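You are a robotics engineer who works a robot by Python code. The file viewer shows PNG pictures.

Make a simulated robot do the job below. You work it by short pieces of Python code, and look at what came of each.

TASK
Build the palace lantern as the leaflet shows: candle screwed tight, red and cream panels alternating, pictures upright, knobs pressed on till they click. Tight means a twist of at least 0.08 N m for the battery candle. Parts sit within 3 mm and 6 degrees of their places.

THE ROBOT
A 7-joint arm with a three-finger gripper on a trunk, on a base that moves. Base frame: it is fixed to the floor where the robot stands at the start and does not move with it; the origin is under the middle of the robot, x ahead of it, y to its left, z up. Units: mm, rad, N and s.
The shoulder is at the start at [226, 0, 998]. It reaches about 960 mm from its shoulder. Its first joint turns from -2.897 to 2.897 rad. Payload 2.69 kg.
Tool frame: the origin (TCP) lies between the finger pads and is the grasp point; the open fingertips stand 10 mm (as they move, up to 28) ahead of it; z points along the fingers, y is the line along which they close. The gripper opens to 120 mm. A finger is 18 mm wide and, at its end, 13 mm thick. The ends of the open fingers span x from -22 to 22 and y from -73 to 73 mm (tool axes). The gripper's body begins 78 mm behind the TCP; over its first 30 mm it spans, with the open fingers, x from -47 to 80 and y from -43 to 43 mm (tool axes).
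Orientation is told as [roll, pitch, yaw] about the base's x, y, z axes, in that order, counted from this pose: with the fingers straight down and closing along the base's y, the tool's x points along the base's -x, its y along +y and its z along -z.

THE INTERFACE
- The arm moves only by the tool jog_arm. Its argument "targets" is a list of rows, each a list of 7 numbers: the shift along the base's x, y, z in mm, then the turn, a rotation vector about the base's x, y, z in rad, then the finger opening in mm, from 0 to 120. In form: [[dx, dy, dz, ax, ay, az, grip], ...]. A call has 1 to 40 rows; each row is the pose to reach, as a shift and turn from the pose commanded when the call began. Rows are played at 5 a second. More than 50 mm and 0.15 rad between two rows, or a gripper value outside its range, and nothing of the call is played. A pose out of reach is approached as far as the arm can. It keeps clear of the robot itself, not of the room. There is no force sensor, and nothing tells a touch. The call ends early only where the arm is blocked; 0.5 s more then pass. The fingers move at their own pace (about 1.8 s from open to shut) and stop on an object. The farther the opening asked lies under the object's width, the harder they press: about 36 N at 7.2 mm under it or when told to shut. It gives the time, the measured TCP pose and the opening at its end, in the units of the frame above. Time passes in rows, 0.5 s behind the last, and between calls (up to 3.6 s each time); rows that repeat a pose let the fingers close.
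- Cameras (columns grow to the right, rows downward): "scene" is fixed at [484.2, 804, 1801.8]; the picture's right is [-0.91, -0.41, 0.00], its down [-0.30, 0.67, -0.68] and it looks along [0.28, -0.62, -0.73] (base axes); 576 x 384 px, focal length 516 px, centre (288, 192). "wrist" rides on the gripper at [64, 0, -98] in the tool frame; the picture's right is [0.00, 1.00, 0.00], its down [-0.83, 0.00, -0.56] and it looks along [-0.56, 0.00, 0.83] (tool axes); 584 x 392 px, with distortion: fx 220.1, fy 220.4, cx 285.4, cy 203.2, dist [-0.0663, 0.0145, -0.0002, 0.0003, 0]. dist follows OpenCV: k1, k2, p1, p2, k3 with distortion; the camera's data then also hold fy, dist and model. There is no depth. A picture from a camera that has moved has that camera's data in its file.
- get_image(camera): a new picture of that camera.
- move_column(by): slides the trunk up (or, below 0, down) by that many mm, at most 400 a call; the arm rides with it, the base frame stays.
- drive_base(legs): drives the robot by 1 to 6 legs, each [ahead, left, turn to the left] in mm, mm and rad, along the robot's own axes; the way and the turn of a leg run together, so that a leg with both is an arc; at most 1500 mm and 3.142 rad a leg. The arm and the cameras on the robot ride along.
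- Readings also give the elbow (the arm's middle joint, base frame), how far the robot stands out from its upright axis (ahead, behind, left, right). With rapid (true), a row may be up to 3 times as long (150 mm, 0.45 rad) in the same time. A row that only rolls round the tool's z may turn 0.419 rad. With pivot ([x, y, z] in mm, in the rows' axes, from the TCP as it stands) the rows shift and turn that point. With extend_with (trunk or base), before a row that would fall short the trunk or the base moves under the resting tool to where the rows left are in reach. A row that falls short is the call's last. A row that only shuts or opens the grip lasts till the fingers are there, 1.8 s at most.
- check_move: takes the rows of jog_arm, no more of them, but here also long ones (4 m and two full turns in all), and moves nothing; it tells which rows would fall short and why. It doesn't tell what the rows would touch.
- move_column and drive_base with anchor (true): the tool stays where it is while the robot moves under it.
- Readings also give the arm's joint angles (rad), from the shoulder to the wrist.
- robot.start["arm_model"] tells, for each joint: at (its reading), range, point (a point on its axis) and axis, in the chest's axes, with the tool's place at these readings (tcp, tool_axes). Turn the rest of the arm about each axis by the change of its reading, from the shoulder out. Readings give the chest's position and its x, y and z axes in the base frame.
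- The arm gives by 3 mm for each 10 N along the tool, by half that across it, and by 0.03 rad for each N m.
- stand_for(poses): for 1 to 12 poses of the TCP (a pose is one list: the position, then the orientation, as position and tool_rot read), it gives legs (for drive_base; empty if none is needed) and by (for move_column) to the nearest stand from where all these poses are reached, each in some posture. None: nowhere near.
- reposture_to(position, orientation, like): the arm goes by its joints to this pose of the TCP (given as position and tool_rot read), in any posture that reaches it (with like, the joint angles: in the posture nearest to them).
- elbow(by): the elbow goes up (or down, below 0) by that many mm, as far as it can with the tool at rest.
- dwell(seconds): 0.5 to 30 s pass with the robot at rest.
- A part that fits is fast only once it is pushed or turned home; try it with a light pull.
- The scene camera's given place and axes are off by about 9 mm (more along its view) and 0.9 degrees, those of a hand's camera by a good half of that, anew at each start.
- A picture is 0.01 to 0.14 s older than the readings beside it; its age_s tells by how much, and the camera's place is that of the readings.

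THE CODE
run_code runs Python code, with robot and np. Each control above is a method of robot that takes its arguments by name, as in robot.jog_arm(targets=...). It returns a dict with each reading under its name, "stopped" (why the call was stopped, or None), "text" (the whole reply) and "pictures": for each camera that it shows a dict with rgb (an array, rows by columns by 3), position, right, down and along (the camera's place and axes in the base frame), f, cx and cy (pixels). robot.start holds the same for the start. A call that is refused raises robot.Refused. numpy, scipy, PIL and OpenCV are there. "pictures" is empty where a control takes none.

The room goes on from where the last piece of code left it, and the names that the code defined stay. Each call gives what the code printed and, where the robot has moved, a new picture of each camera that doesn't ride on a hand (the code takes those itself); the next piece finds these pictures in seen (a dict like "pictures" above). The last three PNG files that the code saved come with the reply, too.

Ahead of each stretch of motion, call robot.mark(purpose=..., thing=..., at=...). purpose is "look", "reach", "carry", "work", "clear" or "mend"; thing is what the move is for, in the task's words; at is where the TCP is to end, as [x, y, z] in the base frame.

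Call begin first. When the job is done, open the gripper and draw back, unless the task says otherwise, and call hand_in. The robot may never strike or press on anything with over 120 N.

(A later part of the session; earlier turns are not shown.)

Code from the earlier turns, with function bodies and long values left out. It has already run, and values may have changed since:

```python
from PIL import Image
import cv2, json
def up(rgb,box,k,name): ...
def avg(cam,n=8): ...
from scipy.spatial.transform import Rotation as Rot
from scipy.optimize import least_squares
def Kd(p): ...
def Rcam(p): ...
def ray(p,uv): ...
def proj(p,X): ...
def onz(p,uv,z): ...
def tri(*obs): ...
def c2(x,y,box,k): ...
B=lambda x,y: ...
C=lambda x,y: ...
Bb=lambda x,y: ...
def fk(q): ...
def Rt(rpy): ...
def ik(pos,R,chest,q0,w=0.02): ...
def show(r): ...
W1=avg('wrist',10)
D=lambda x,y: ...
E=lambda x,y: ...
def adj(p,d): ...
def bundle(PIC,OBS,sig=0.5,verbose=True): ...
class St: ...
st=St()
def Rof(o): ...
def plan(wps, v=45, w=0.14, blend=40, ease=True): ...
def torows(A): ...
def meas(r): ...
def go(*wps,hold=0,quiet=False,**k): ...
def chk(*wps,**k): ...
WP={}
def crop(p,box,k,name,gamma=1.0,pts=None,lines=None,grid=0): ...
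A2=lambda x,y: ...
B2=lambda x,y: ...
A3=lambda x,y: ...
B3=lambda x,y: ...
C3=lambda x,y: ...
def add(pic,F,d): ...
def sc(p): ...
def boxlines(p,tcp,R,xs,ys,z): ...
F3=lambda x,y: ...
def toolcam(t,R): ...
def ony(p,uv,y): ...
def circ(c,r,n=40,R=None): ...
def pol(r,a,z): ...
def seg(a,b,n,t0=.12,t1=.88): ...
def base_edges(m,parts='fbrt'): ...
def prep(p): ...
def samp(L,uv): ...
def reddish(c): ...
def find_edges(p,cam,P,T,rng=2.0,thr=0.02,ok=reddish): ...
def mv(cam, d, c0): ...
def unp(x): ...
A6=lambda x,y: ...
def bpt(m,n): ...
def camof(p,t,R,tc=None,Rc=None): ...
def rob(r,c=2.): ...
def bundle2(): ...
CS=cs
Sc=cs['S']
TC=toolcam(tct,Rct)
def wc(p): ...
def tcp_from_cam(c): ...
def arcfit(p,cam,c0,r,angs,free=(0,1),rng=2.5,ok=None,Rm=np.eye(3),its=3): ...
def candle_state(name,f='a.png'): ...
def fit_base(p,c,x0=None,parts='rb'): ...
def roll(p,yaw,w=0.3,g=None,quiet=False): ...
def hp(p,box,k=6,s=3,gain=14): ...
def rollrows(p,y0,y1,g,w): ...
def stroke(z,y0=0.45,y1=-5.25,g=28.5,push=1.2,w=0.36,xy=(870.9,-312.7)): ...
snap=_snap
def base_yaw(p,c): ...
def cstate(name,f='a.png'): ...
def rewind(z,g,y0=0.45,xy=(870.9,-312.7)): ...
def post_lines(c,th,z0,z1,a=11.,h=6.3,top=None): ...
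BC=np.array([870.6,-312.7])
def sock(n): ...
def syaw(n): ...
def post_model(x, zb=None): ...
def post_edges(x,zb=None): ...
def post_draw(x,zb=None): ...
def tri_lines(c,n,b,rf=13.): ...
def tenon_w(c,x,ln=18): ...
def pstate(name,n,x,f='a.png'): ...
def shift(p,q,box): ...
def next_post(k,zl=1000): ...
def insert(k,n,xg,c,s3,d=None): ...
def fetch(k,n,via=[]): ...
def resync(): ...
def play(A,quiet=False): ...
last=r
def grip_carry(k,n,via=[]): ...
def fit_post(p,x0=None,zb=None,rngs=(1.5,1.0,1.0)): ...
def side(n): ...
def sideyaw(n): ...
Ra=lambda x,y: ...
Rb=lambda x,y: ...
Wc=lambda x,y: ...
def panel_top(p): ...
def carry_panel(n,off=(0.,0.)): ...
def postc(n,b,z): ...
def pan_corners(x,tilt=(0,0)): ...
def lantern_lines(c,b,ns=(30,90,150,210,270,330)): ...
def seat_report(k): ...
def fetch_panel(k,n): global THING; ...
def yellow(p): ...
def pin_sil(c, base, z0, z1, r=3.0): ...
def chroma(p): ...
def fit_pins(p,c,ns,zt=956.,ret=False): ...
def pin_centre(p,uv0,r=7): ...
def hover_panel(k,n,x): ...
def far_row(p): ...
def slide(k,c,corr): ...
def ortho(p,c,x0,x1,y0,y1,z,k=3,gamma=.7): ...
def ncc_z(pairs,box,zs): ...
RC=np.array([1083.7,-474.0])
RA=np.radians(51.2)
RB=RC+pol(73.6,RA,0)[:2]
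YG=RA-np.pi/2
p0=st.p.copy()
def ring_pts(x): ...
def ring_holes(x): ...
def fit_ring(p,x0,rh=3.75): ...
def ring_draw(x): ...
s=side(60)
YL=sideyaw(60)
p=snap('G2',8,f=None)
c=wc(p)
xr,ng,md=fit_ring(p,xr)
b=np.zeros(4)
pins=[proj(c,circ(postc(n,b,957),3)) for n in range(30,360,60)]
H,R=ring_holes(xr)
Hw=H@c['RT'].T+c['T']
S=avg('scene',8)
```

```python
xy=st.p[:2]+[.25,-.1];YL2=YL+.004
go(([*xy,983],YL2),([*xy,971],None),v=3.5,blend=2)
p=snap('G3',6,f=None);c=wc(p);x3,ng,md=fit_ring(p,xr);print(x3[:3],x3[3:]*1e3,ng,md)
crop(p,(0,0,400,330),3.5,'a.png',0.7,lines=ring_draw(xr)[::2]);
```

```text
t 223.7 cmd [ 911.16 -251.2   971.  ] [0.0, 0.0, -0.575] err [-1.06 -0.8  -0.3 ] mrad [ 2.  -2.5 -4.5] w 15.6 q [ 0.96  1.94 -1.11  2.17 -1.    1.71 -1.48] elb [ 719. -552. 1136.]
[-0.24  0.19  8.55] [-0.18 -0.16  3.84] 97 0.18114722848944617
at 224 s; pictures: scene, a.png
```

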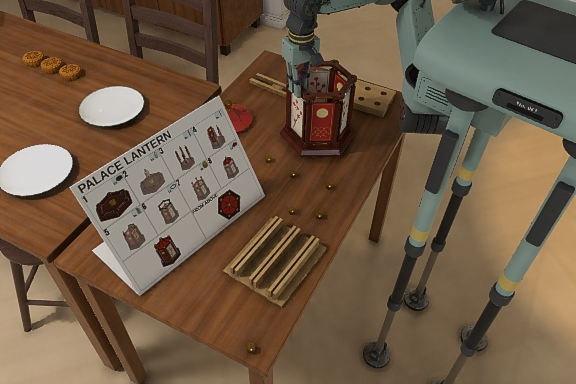

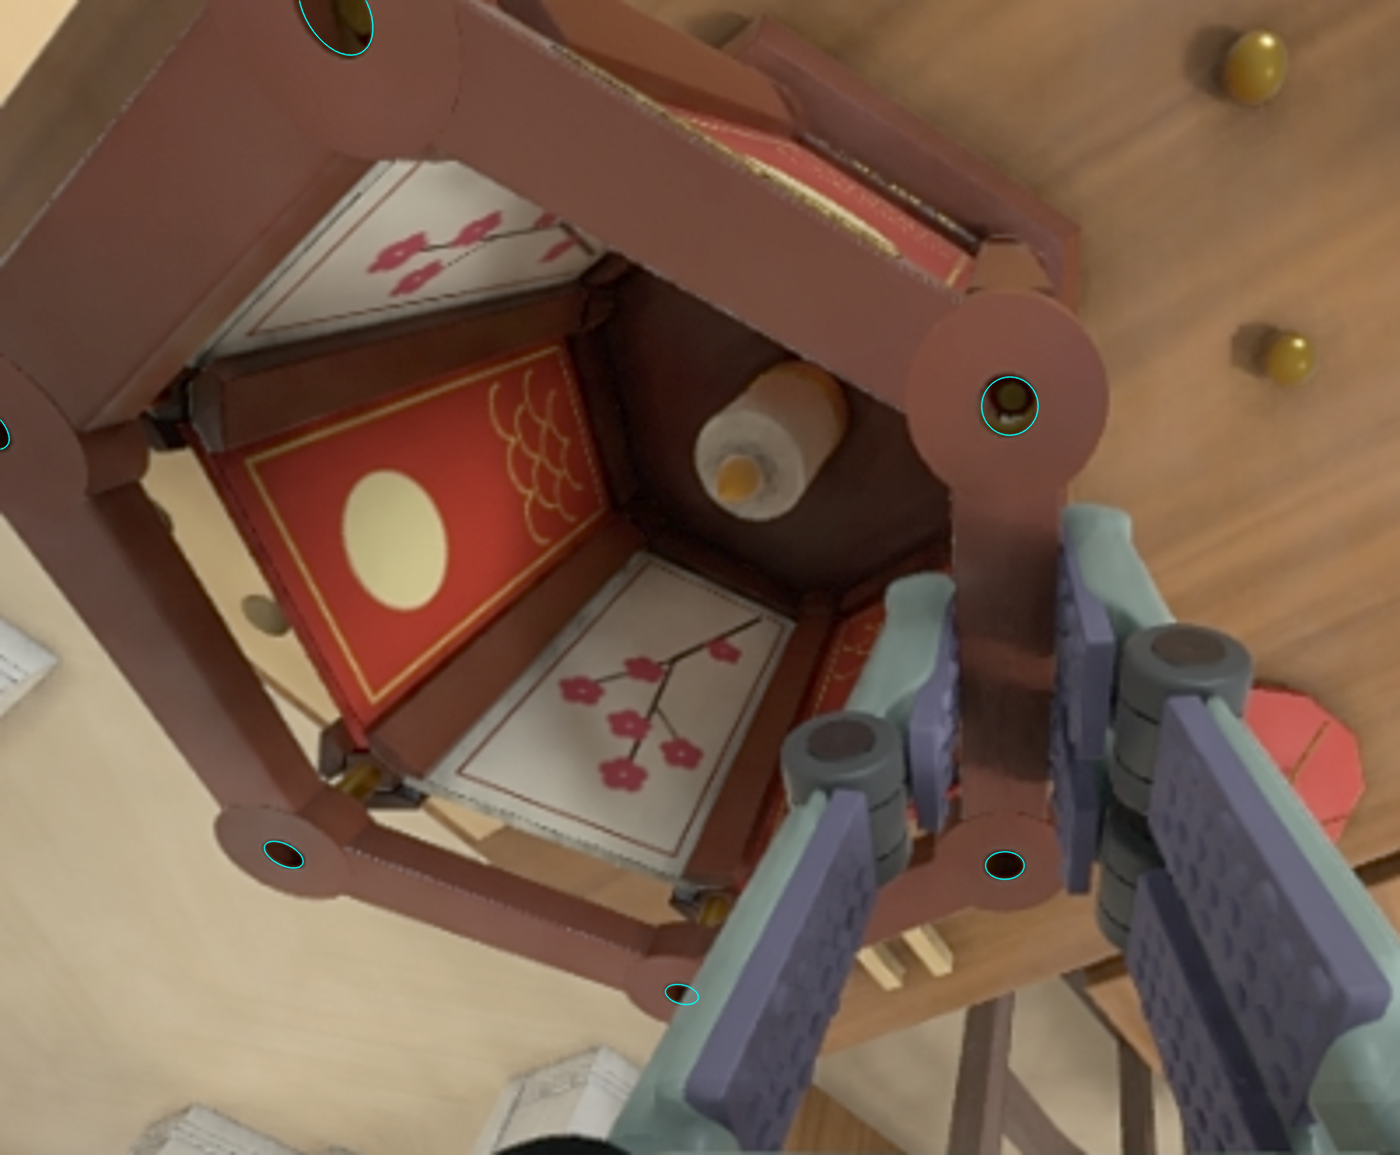

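```python
go(([*xy,954],None),v=5)
p=snap('G4',6,f=None);c=wc(p);x4,ng,md=fit_ring(p,xr);print(x4[:3],x4[3:]*1e3,ng,md,'ring top z',c['T'][2]-x4[2])
crop(p,(0,0,400,330),3.5,'a.png',0.7);
```

```text
t 225.0 cmd [ 911.16 -251.2   954.  ] [0.0, 0.0, -0.575] err [ 0.34 -0.6  -0.2 ] mrad [ 0.   0.  -4.6] w 15.6 q [ 0.96  1.92 -1.14  2.19 -1.03  1.69 -1.47] elb [ 722. -555. 1131.]
[-0.05  0.34  8.54] [ 1.11 -2.71  3.72] 75 0.24033771770616097 ring top z 945.2797508299677
at 225 s; pictures: scene, a.png
```

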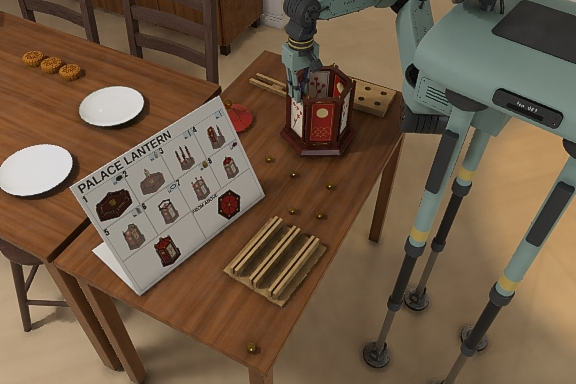

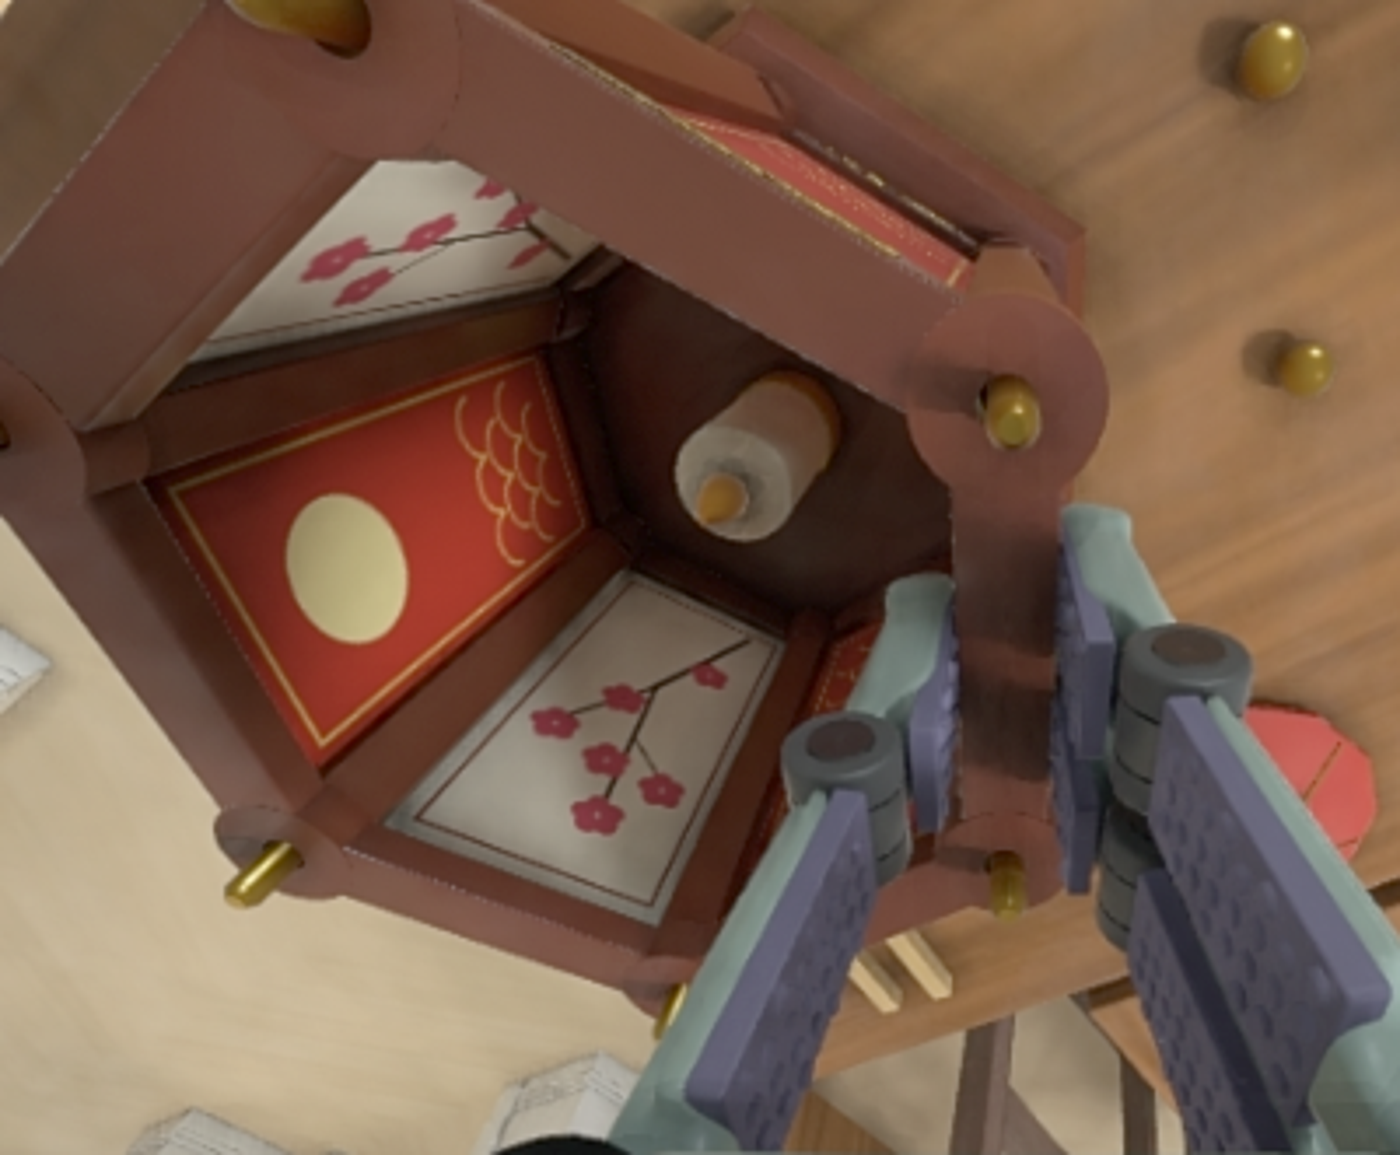

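```python
go(([*xy,951],None),v=3)
p=snap('G5',6,f=None);c=wc(p);x5,ng,md=fit_ring(p,xr);print(x5[:3],x5[3:]*1e3,ng,md,'ring top z',c['T'][2]-x5[2])
for bx in ((55,235,95,265),(275,240,300,268),(150,190,200,245)):print(shift(WP['G4'],p,bx))
crop(p,(0,0,400,330),3.5,'a.png',0.7);
```

```text
t 225.4 cmd [ 911.16 -251.2   951.  ] [0.0, 0.0, -0.575] err [ 0.24 -0.6   2.6 ] mrad [-1.1 -1.7 -4.6] w 15.6 q [ 0.96  1.92 -1.14  2.19 -1.03  1.68 -1.47] elb [ 722. -553. 1128.]
[-0.17  0.38  8.62] [3.7  0.02 3.93] 75 0.21998491935652872 ring top z 945.0088669838664
[-0.32  0.18  1.  ]
[ 0.01 -0.04  1.  ]
[-0.19  0.08  1.  ]
at 225 s; pictures: scene, a.png
```

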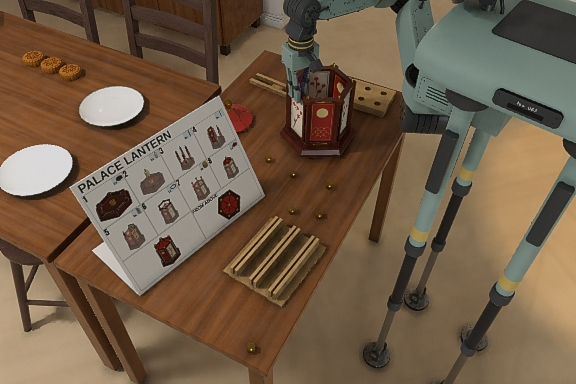

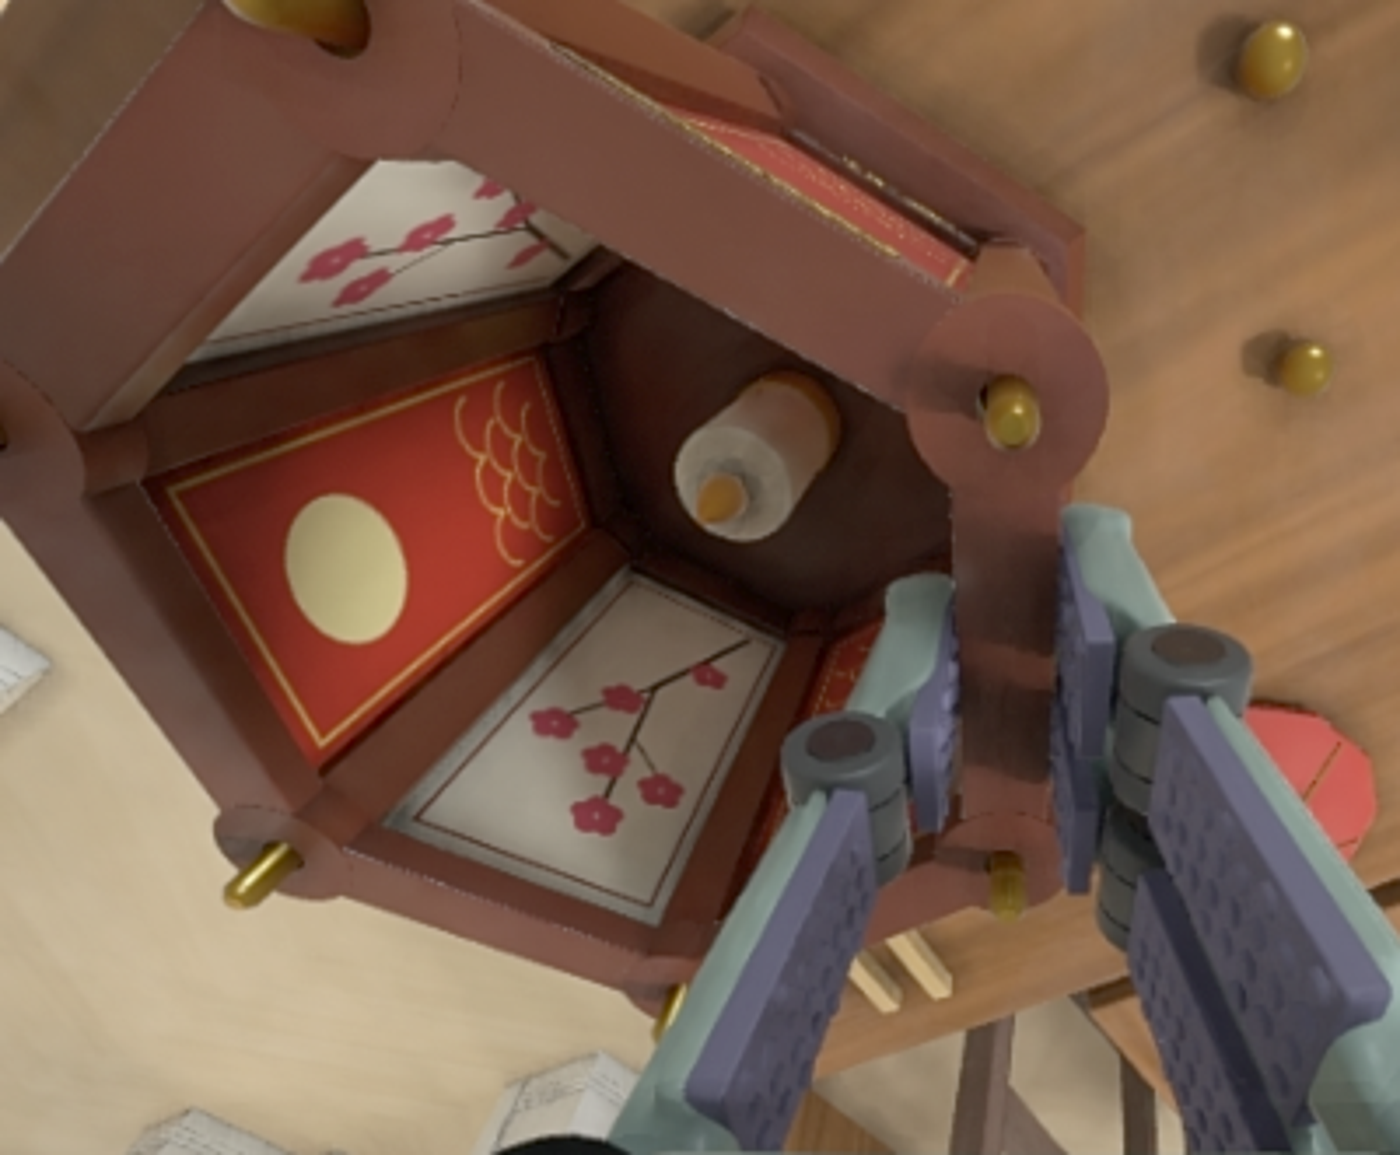

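```python
def blob(p,uv,r):
    f=p['rgb'].astype(float);y=(f[...,1]-f[...,2])/(f[...,0]+8);u0,v0=int(uv[0]),int(uv[1])
    if min(u0,v0)<r or u0+r>=584 or v0+r>=330:return None
    sub=y[v0-r:v0+r+1,u0-r:u0+r+1];m=(sub>.42).astype(np.uint8);m=cv2.morphologyEx(m,cv2.MORPH_CLOSE,np.ones((3,3)))
    cs,_=cv2.findContours(m,cv2.RETR_EXTERNAL,cv2.CHAIN_APPROX_NONE)
    if not cs:return None
    k=cv2.convexHull(max(cs,key=cv2.contourArea));M=cv2.moments(k)
    if M['m00']<20:return None
    return np.array([M['m10']/M['m00']+u0-r+.5,M['m01']/M['m00']+v0-r+.5]),M['m00']
KN=dict(k1=(960,-156.3),k2=(868.6,-128.5),k3=tuple(onz(Sc,B(647,232),756)[:2]),k4=tuple(onz(Sc,B(597,375),756)[:2]),k5=tuple(onz(CS['W1'],D(679,133),756)[:2]),kc=(739,386.6))
print(KN)
rows=[]
for n,xy_ in KN.items():
    row=[]
    for k in ('W6','P1s','P2s','P3s','R3s','R3i','C3s','C3i','R0','R2g','C2g','C1g','C3g','G5','C2s','R1g'):
        p=WP[k];c=wc(p);X=np.r_[xy_,756.];cc=(X-c['position'])@Rcam(c);uv=proj(c,X)[0]
        if cc[2]>0 and np.linalg.norm(cc[:2])<1.4*cc[2] and 18<uv[0]<566 and 18<uv[1]<312:
            bb=blob(p,uv,16)
            if bb is not None and np.linalg.norm(bb[0]-uv)<7:
                row.append((k,c,bb[0],crop(p,(int(uv[0])-18,int(uv[1])-18,int(uv[0])+18,int(uv[1])+18),5,None,.7,pts=[bb[0]])))
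    if len(row)>1:
        X,e=tri(*[(c,uv) for k,c,uv,_ in row]);print(n,X,[(r[0],ee.tolist()) for r,ee in zip(row,e)])
    ims=[r[3] for r in row][:9];rows.append(np.hstack(ims+[np.zeros((180,180,3),np.uint8)]*(9-len(ims))))
Image.fromarray(np.vstack(rows)).save('a.png')
Image.fromarray(np.hstack([crop(WP['R0'],(510,232,560,272),14,None),crop(W1,(315,250,345,274),560/24,None)[:560]])).save('b.png')
```

```text
{'k1': (960, -156.3), 'k2': (868.6, -128.5), 'k3': (np.float64(757.8860918489236), np.float64(-125.78410234137164)), 'k4': (np.float64(744.3653999563328), np.float64(-18.59211240314471)), 'k5': (np.float64(815.6712916736747), np.float64(-3.557225298852451)), 'kc': (739, 386.6)}
k1 [ 958.26 -152.09  758.29] [('P2s', [-0.6, -0.7]), ('C3s', [0.1, -0.0]), ('C3i', [-0.8, -0.5]), ('C2g', [0.6, 0.0]), ('C1g', [1.4, 0.1]), ('G5', [-0.8, -0.3])]
k2 [ 868.46 -126.42  758.19] [('W6', [-0.4, -0.8]), ('P1s', [-0.0, 0.5]), ('P2s', [-0.4, -0.8]), ('R3s', [0.4, -0.2]), ('R3i', [-0.6, -0.5]), ('C3s', [0.3, -0.4]), ('C1g', [1.0, 0.2]), ('C2s', [0.3, 0.1])]
k3 [ 759.9  -127.95  757.61] [('W6', [0.2, -1.0]), ('P1s', [-0.3, 0.2]), ('P3s', [-0.6, -0.6]), ('R3s', [0.1, -0.5]), ('R3i', [-0.3, -0.7]), ('R0', [0.4, 0.6]), ('R2g', [-1.4, -0.7]), ('C2g', [0.5, 0.1]), ('C3g', [0.3, 0.5]), ('C2s', [0.5, -0.2])]
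k4 [744.29 -17.23 757.72] [('R3s', [0.1, -0.0]), ('R3i', [-0.1, 0.3]), ('R0', [-0.2, 0.4]), ('R2g', [-0.4, -0.6]), ('C3g', [1.9, -0.3]), ('C2s', [-0.5, 0.6])]
k5 [816.47  -2.51 758.39] [('W6', [1.2, -0.4]), ('R3s', [0.7, -0.1]), ('R3i', [-0.3, -0.0]), ('C1g', [0.9, -0.5]), ('C2s', [0.2, 0.6])]
at 225 s; pictures: a.png, b.png
```

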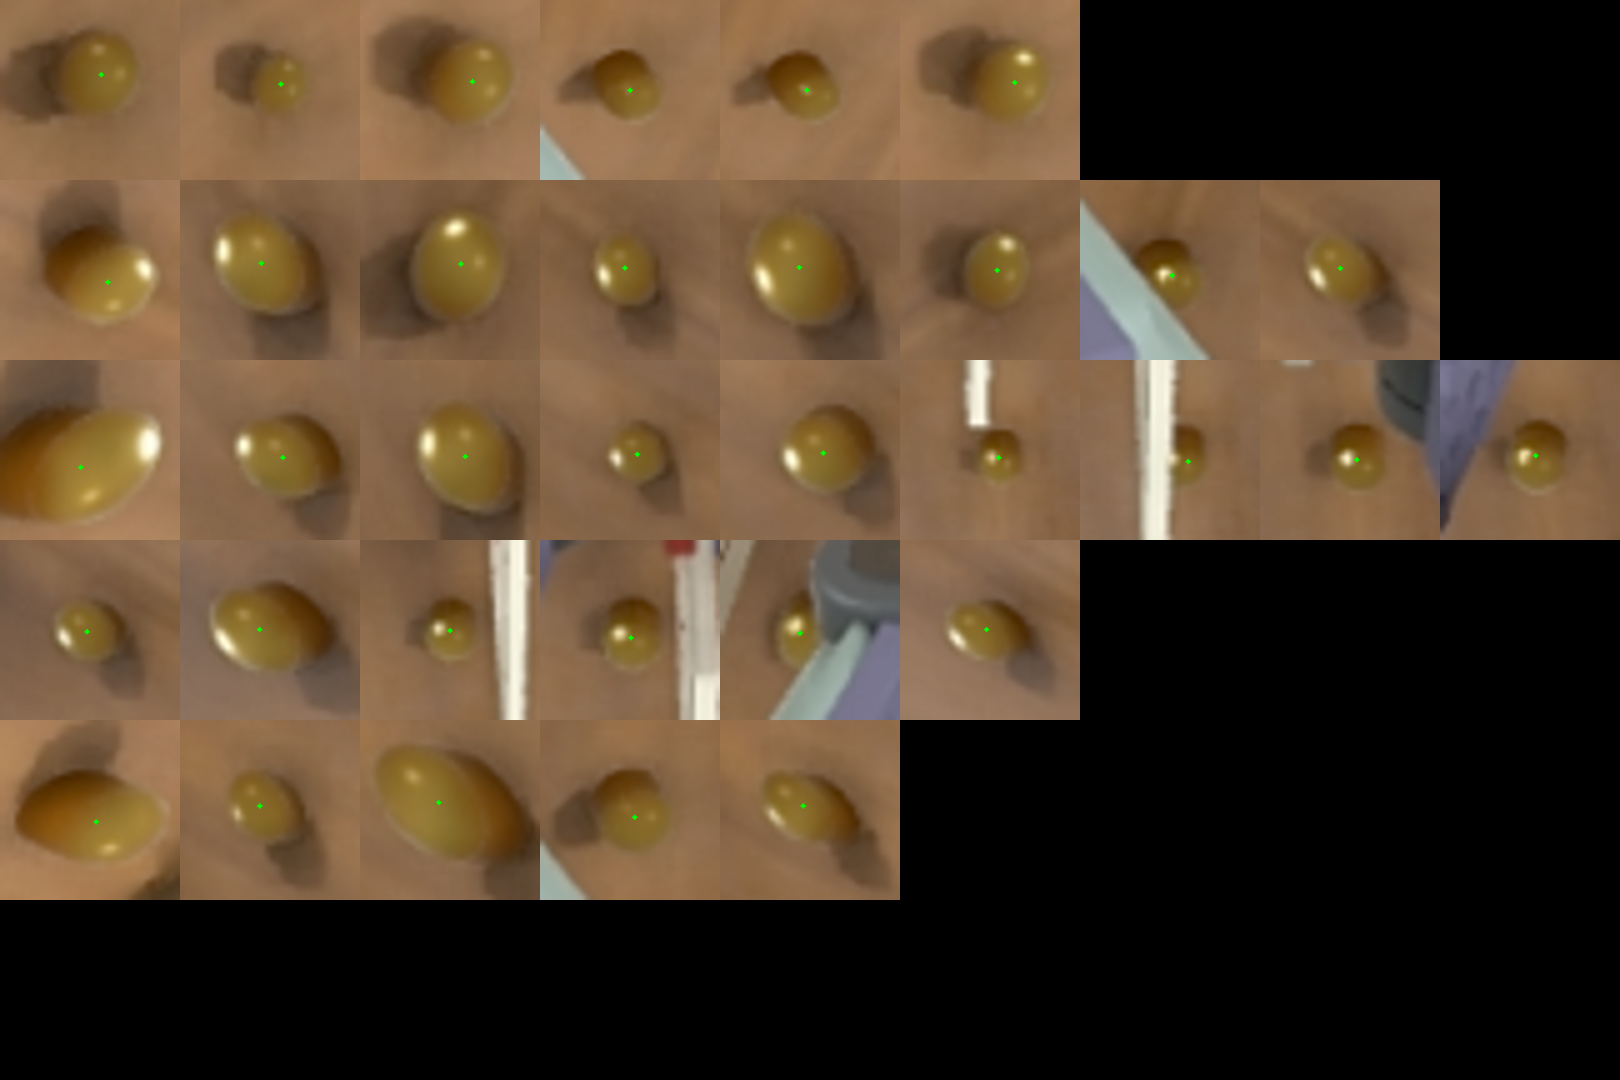

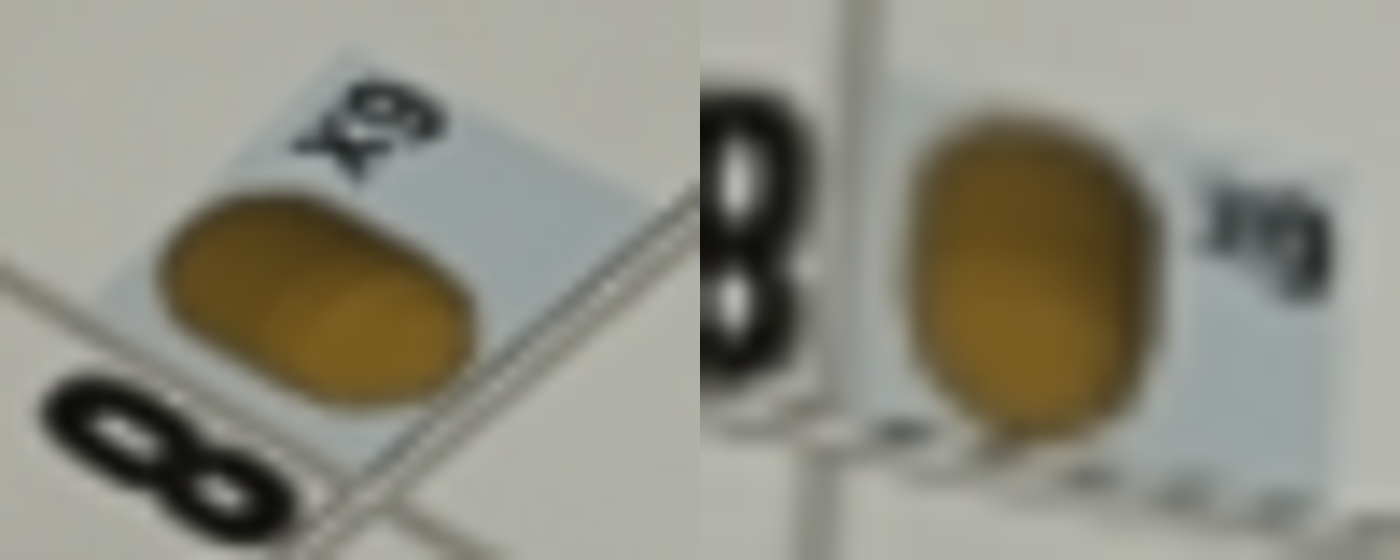

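```python
KN=dict(k1=(958.5,-152.5),k2=(868.5,-126.4),k3=(760.,-128.),k4=(744.3,-17.2),k5=(816.5,-2.5),kc=(739.,386.))
p0=st.p.copy()
robot.mark(purpose='clear',thing='ring',at=[p0[0],p0[1],993])
go(([p0[0],p0[1],953.5],None,36),quiet=True)
print(last['trunk travel left (down, up)'],last['chest position'])
up_=min(40,last['trunk travel left (down, up)'][1]-2)
r=robot.move_column(by=up_);last=r;st.p[2]+=up_;print(r['text'])
r=robot.elbow(by=80);last=r;print(r['text'])
def clearance(r=None):
    r=r or last;q=r['joint angles'];A=np.array(r['chest axes']).T;ch=np.array(r['chest position'])
    t,R,pts=fk(q);P=[A@x+ch for x in pts];chain=[P[1],P[3],P[4],P[5]]
    S=np.concatenate([np.linspace(a,b,20) for a,b in zip(chain[:-1],chain[1:])])
    dr=np.maximum(np.linalg.norm(S[:,:2]-BC,axis=1)-98,0);dz=np.maximum(S[:,2]-970,0)
    return np.hypot(dr,dz).min().round(0)
print('axis distance to lantern top',clearance())
p=snap('G6')
```

```text
[-569.0, 44.0] [475.6, -230.4, 991.7]
clock: 227.2
position: [911.8, -249.8, 993.3]
tool_rot: [-0.001, 0.002, -0.575]
width: 35.5
joint angles: [0.965, 1.927, -1.143, 2.194, -1.031, 1.682, -1.473]
elbow: [723.0, -556.5, 1171.1]
trunk travel left (down, up): [-609.0, 4.0]
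robot x, y, heading: [356.5, -198.5, -0.244]
stands out: [603.0, 306.0, 306.0, 318.0]
chest position: [475.8, -230.2, 1030.9]
chest axes: [[0.9702, -0.2424, -0.0001], [0.2424, 0.9702, 0.0], [0.0001, 0.0, 1.0]]
clock: 228.1
position: [911.6, -249.5, 993.8]
tool_rot: [-0.003, 0.0, -0.575]
width: 35.5
joint angles: [1.058, 2.136, -1.22, 2.196, -0.92, 1.494, -1.597]
elbow: [680.1, -531.5, 1237.1]
trunk travel left (down, up): [-609.0, 4.0]
robot x, y, heading: [356.5, -198.4, -0.244]
stands out: [602.0, 306.0, 306.0, 315.0]
chest position: [475.6, -228.5, 1032.5]
chest axes: [[0.9702, -0.2424, 0.0004], [0.2424, 0.9702, -0.0002], [-0.0003, 0.0003, 1.0]]
axis distance to lantern top 206.0
at 228 s; pictures: scene, a.png
```

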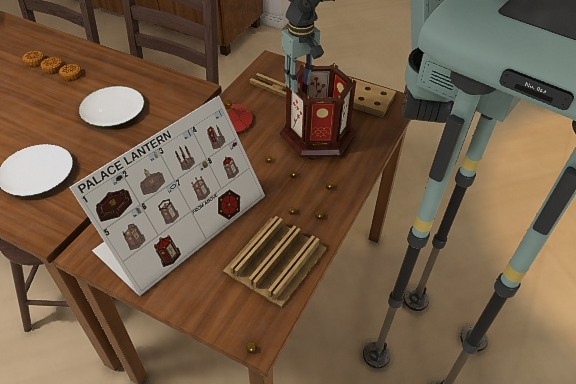

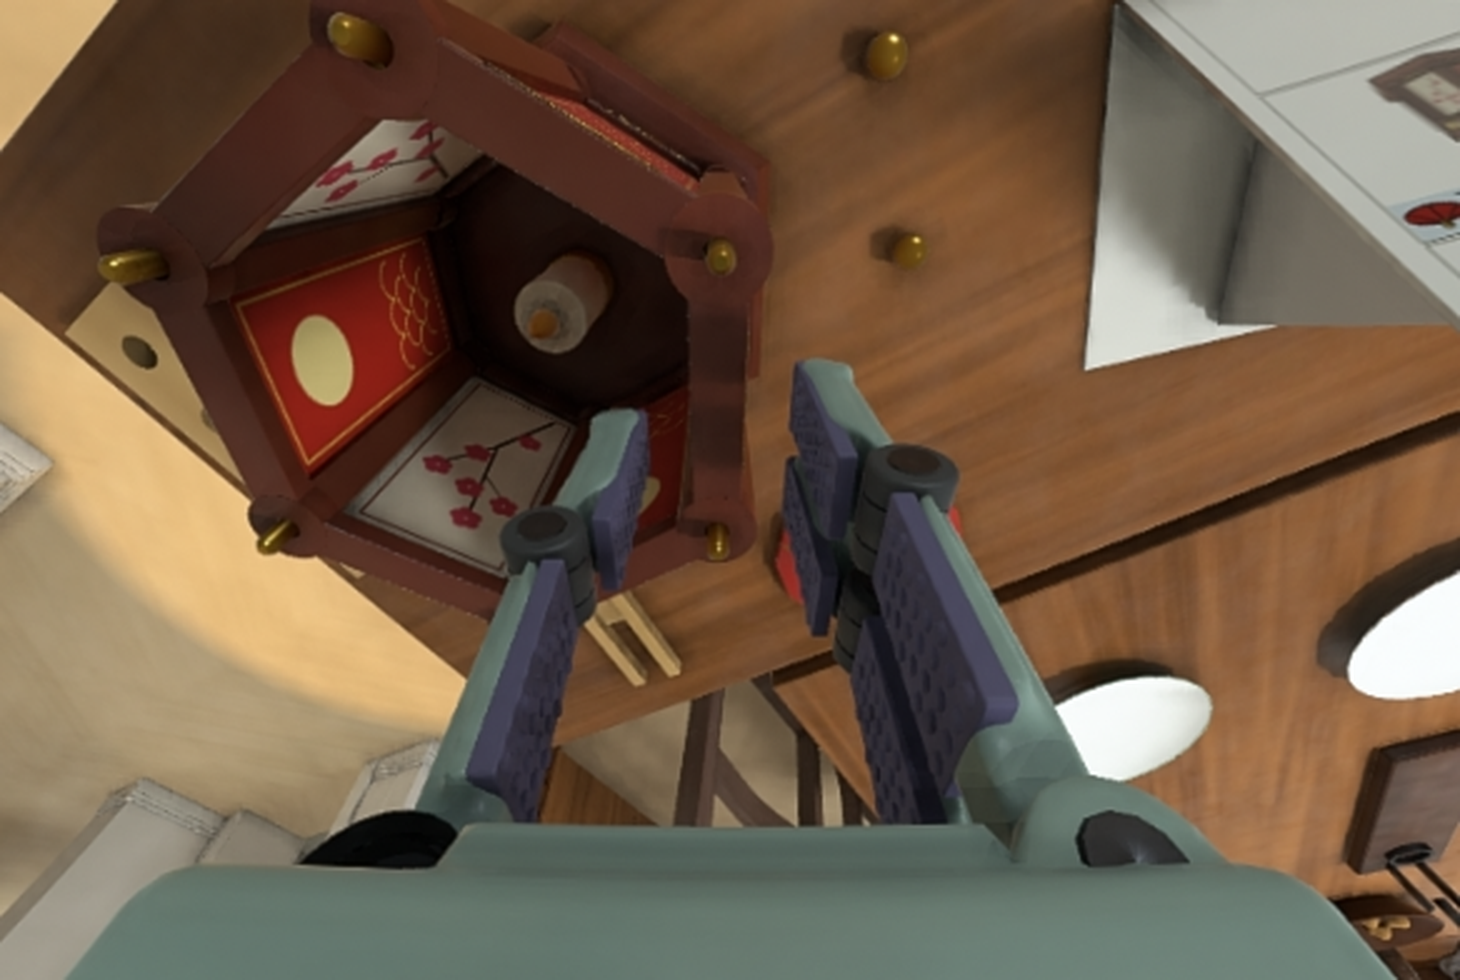

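```python
print(st.p,st.o,st.g)
print(last['text'])
print(list(WP.keys()))
p=snap('K0',6,2,f='a.png')
s=avg('scene',6)
from PIL import Image
Image.fromarray(np.clip(s['rgb'],0,255).astype(np.uint8)).resize((1728,1152),Image.LANCZOS).save('b.png')
```

```text
[ 911.16 -251.2   993.5 ] [ 0.    0.   -0.58] 36.0
clock: 228.1
position: [911.6, -249.5, 993.8]
tool_rot: [-0.003, 0.0, -0.575]
width: 35.5
joint angles: [1.058, 2.136, -1.22, 2.196, -0.92, 1.494, -1.597]
elbow: [680.1, -531.5, 1237.1]
trunk travel left (down, up): [-609.0, 4.0]
robot x, y, heading: [356.5, -198.4, -0.244]
stands out: [602.0, 306.0, 306.0, 315.0]
chest position: [475.6, -228.5, 1032.5]
chest axes: [[0.9702, -0.2424, 0.0004], [0.2424, 0.9702, -0.0002], [-0.0003, 0.0003, 1.0]]
['W2', 'W3', 'W4', 'W5', 'W6', 'C1', 'C2', 'C3', 'C4', 'C5', 'C6', 'C7_0', 'C7_1', 'C7_2', 'C7_3', 'C7_4', 'C7_5', 'C8_0', 'C8_1', 'C8_2', 'C8_3', 'C9', 'P1h', 'P1g', 'P1s', 'P1i', 'P1p', 'P1l', 'P1q', 'P1m', 'P2a', 'P2g', 'P2s', 'P2i', 'P3a', 'P3g', 'P3s', 'tmp', 'P3h', 'P3i', 'P4a', 'P4g', 'P4s', 'P4i', 'P5a', 'P5g', 'P5s', 'P5i', 'P6a', 'P6g', 'P6s', 'P6i', 'R0', 'R2g', 'R2s', 'R2e', 'R2i', 'R3a', 'R3g', 'R3s', 'R3e', 'R3i', 'R1a', 'R1g', 'R1s', 'R1e', 'R1i', 'C3a', 'C3g', 'C3s', 'C3e', 'C3i', 'C2a', 'C2g', 'C2s', 'C2e', 'C2i', 'C1a', 'C1g', 'C1s', 'C1e', 'C1i', 'G0', 'G1', 'G2', 'G3', 'G4', 'G5', 'G6']
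at 228 s; pictures: a.png, b.png
```

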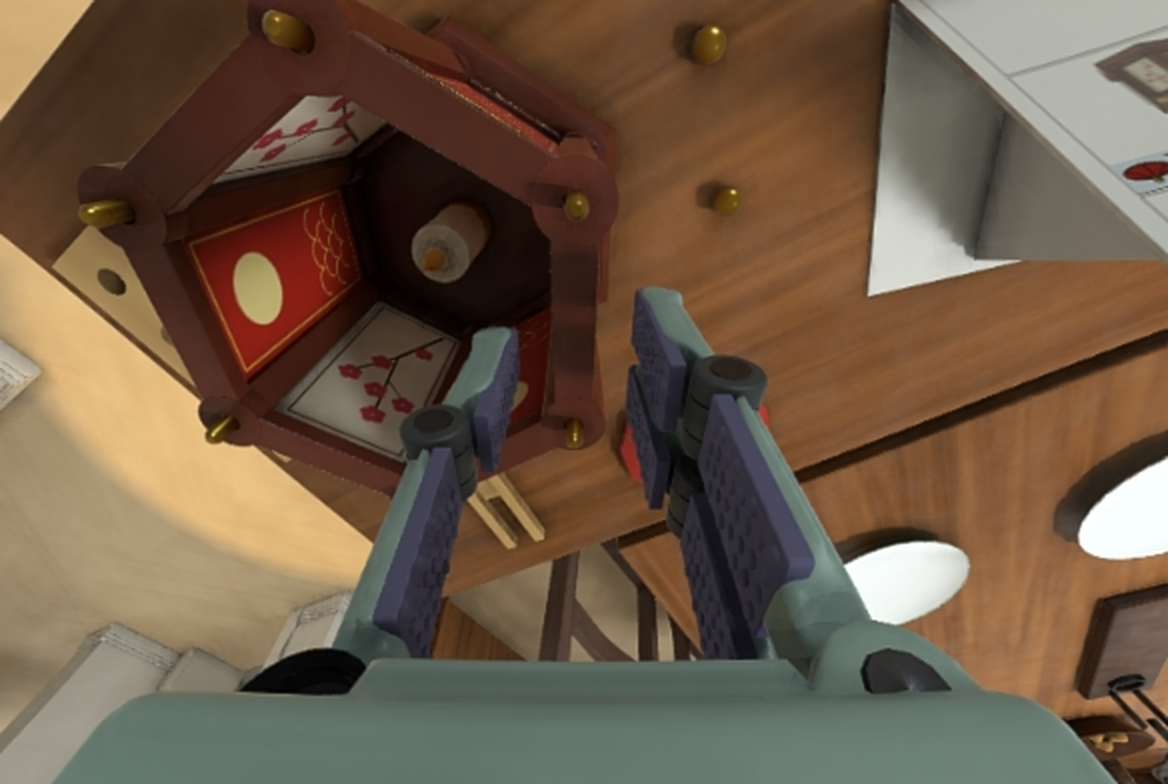

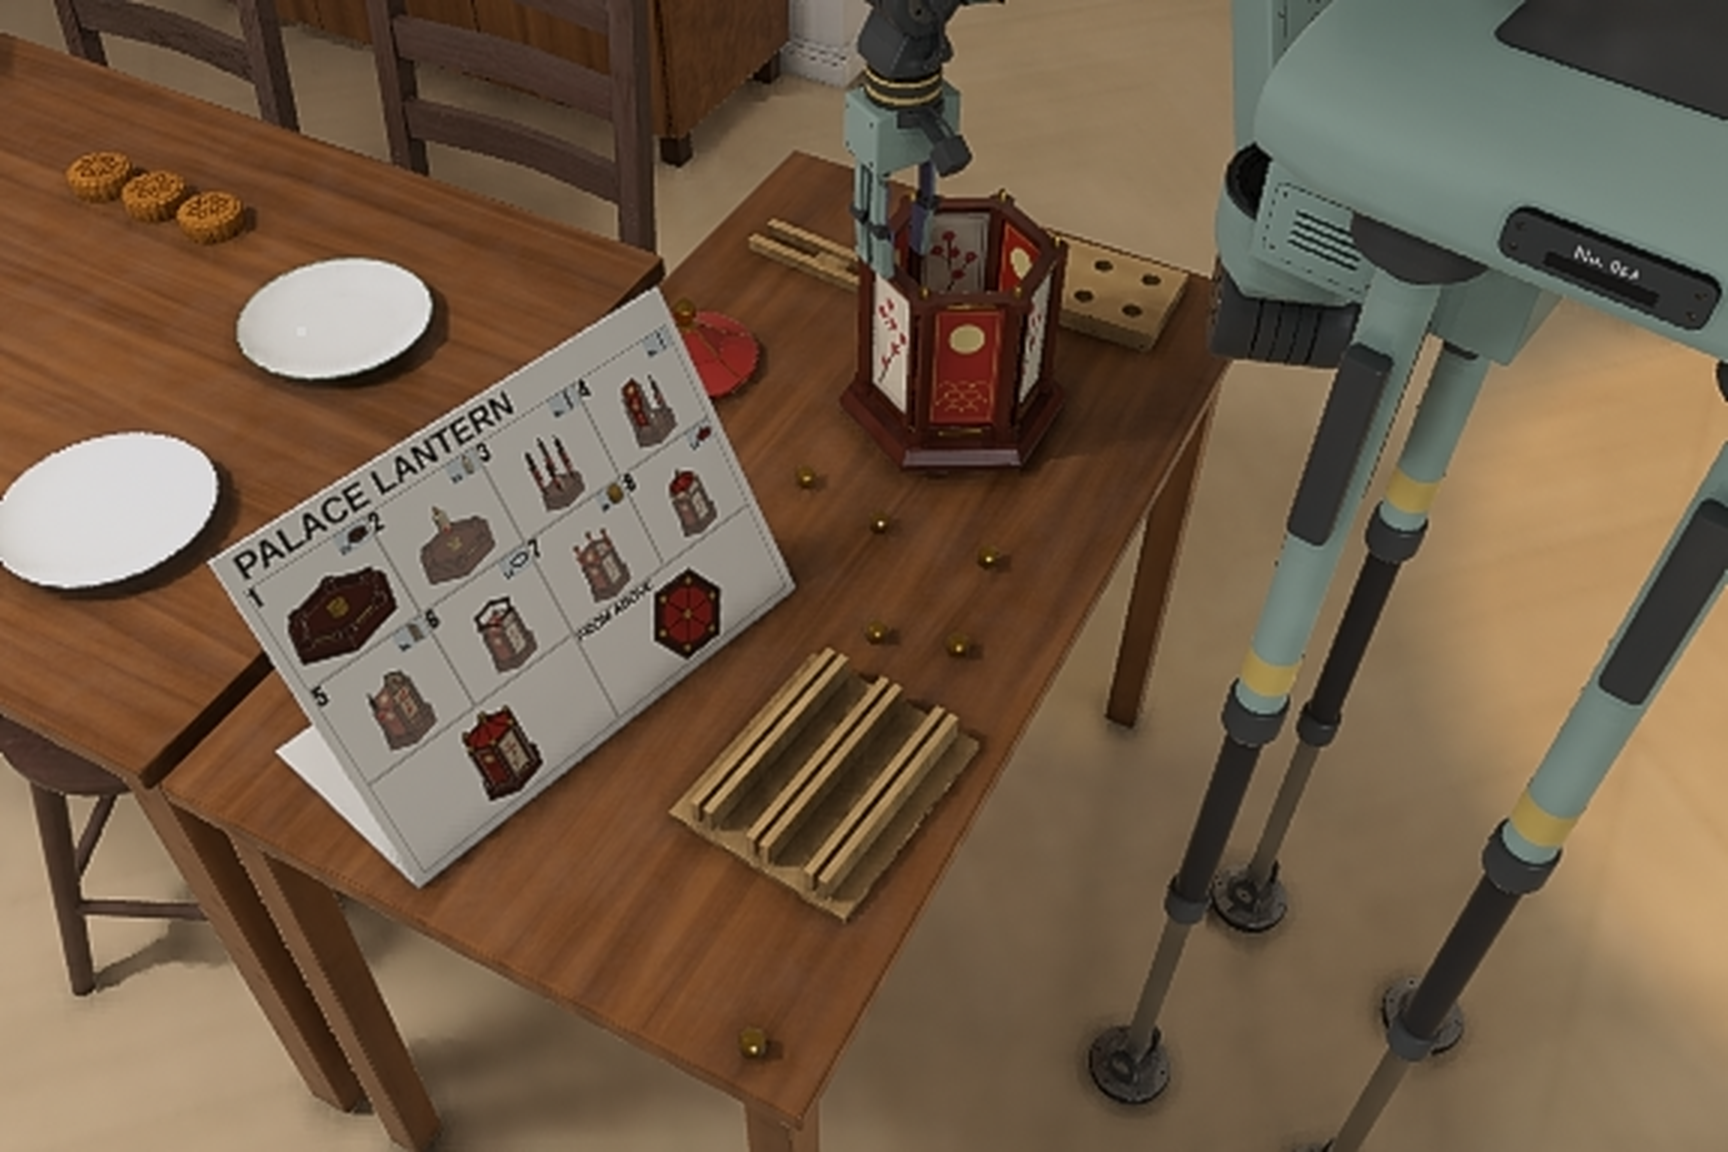

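```python
print(KN)
am=robot.start['arm_model'];print(am)
p=WP['K0'];c=wc(p)
ims=[]
for k in ('k1','k2'):
    uv=proj(c,[*KN[k][:2],757])[0];b=(int(uv[0])-20,max(0,int(uv[1])-20),int(uv[0])+20,max(0,int(uv[1])-20)+40)
    ims.append(crop(p,b,12,None,.7))
Image.fromarray(np.hstack(ims)).save('a.png')
for k in KN:
    print(k,end=' ')
    chk(([*KN[k][:2],1008],-0.575,36),([*KN[k][:2],777],-0.575,36))
for n in (30,90,150,210,270,330):
    print(n,end=' ')
    chk(([*sock(n)[:2],1008],-0.575,36),([*sock(n)[:2],968],-0.575,36))
```

```text
{'k1': (958.5, -152.5), 'k2': (868.5, -126.4), 'k3': (760.0, -128.0), 'k4': (744.3, -17.2), 'k5': (816.5, -2.5), 'kc': (739.0, 386.0)}
{'at': [0.41853, 1.71723, -1.04057, 2.05443, -1.16972, 1.95529, -1.38666], 'range': [[-2.86234, 2.86234], [-1.15192, 2.16421], [-2.56563, 2.56563], [0.03491, 2.56563], [-2.86234, 2.86234], [-2.00713, 2.00713], [-3.00197, 3.00197]], 'point': [[100.0, 0.0, 100.0], [100.0, 0.0, 0.0], [197.6, -43.4, 15.8], [435.4, -115.9, 70.2], [448.7, -10.0, 126.1], [407.2, 213.1, 218.0], [407.2, 213.1, 148.0]], 'axis': [[0.0, 0.0, -1.0], [-0.4064, -0.9137, 0.0], [0.9039, -0.4021, 0.1459], [-0.3205, -0.4109, 0.8535], [-0.1697, 0.9114, 0.375], [-0.9831, -0.183, 0.0], [0.0, 0.0, -1.0]], 'slides': [False, False, False, False, False, False, False], 'tcp': [407.2, 213.1, -17.4], 'tool_axes': [[-1.0, 0.0001, 0.0], [0.0001, 1.0, 0.0], [0.0, 0.0, -1.0]]}
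k1 9 every row is in reach
k2 9 every row is in reach
k3 11 would fall short: row 7, 8, 9, 10, 11 (row 7: joint 4 at its end (1 is at the shoulder); short by 30.0 mm and 0.0 rad; the last pose is in reach with the trunk moved by -200.0 mm; with extend_with the robot looks for a place from which the rows are in reach)
k4 13 every row is in reach
k5 12 every row is in reach
kc 21 every row is in reach
30 2 every row is in reach
90 2 every row is in reach
150 5 every row is in reach
210 6 every row is in reach
270 6 every row is in reach
330 5 every row is in reach
at 228 s; pictures: scene, a.png
```

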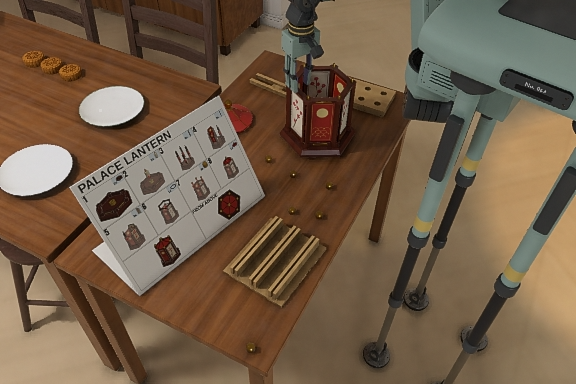

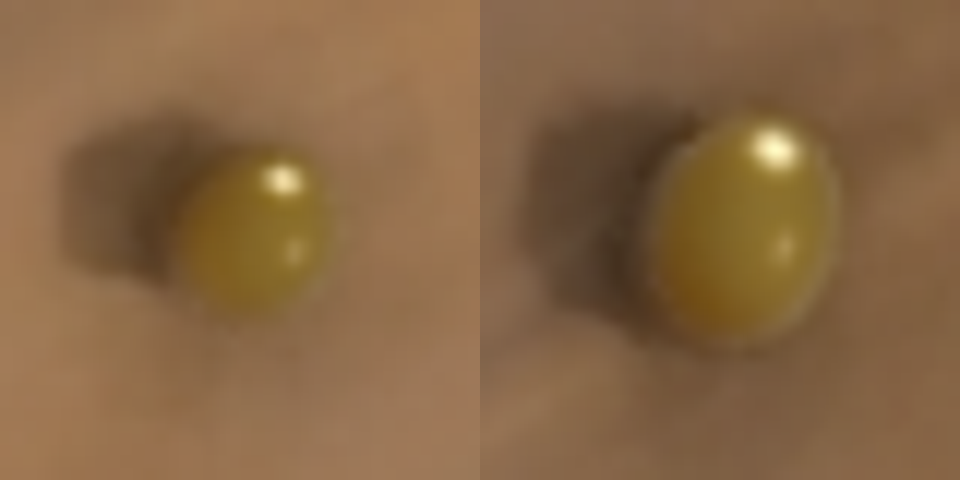

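```python
robot.mark(purpose='reach',thing='knob',at=[760,-128,777])
go(([837.6,-147.3,1008],-0.331-0.244,36))
print(clearance())
last=robot.drive_base(legs=[[-80,0,0]])
print(last['text'])
resync();print(st.p,st.o,clearance())
p=snap('K1',6,2,f='a.png')
chk(([*KN['k3'],777],-0.575,36))
```

```text
t 229.4 cmd [ 837.6 -147.3 1008. ] [0.0, 0.0, -0.575] err [-0.9 -1.1  0.4] mrad [-1.6 -2.5 -1. ] w 35.5 q [ 0.7   1.95 -1.02  2.31 -0.92  1.68 -1.04] elb [ 792. -503. 1183.]
169.0
clock: 230.7
position: [760.6, -129.0, 1008.0]
tool_rot: [0.0, -0.001, -0.576]
width: 35.5
joint angles: [0.696, 1.95, -1.018, 2.313, -0.92, 1.682, -1.049]
elbow: [715.3, -482.3, 1182.7]
trunk travel left (down, up): [-609.0, 4.0]
robot x, y, heading: [275.9, -173.7, -0.246]
stands out: [568.0, 306.0, 306.0, 306.0]
chest position: [398.8, -209.7, 1033.1]
chest axes: [[0.9702, -0.2424, 0.0005], [0.2424, 0.9702, 0.0], [-0.0005, 0.0001, 1.0]]
resync [ 760.55 -129.26 1007.65] [  -0.87   -0.88 -575.62]
[ 760.55 -129.26 1007.65] [-0.   -0.   -0.58] 219.0
7 every row is in reach
at 231 s; pictures: scene, a.png
```

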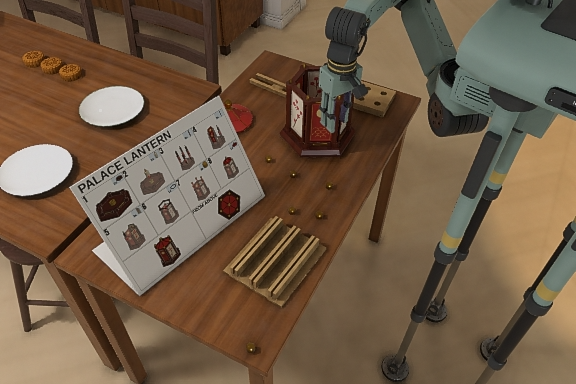

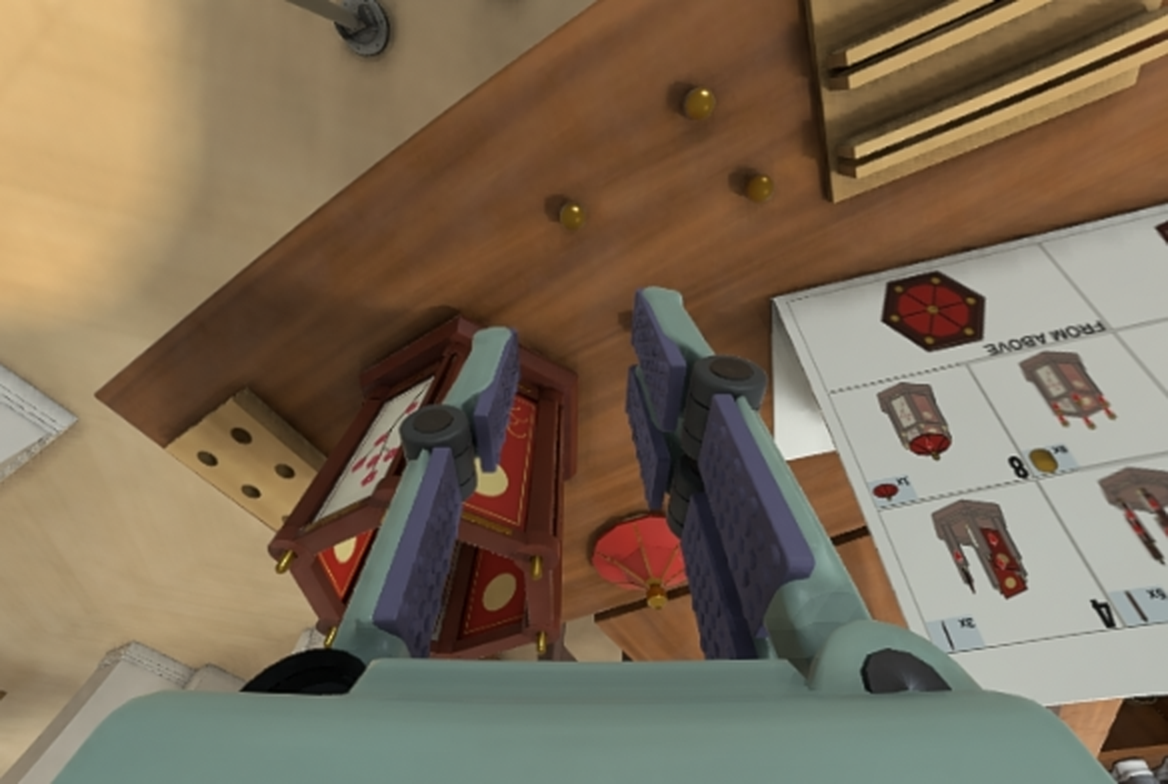

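```python
go(([760,-128,885],[0,0,-0.575],36));print(clearance())
if clearance()>130:
    go(([760,-128,812],None,36));print(clearance())
p=snap('K2',8,2,f='a.png');c=wc(p)
uv=proj(c,[760,-128,757])[0]
b=(int(uv[0])-30,int(uv[1])-30,int(uv[0])+30,int(uv[1])+30)
crop(p,b,14,'b.png',.7,pts=proj(c,[[760,-128,746.7],[760,-128,766.7]]))
print(b,c['T'])
```

```text
t 231.8 cmd [ 760. -128.  885.] [0.0, 0.0, -0.575] err [ 0.5 -0.1 -1. ] mrad [-2.2  0.2  1. ] w 35.5 q [ 0.67  1.84 -1.34  2.49 -1.23  1.5  -0.98] elb [ 731. -489. 1135.]
163.0
t 233.3 cmd [ 760. -128.  812.] [0.0, 0.0, -0.575] err [2.2 0.9 0.4] mrad [-1.6 -2.5  1. ] w 35.5 q [ 0.63  1.78 -1.58  2.52 -1.46  1.4  -0.93] elb [ 749. -486. 1106.]
103.0
(254, 128, 314, 188) [ 762.08 -127.32  812.26]
at 233 s; pictures: scene, a.png, b.png
```

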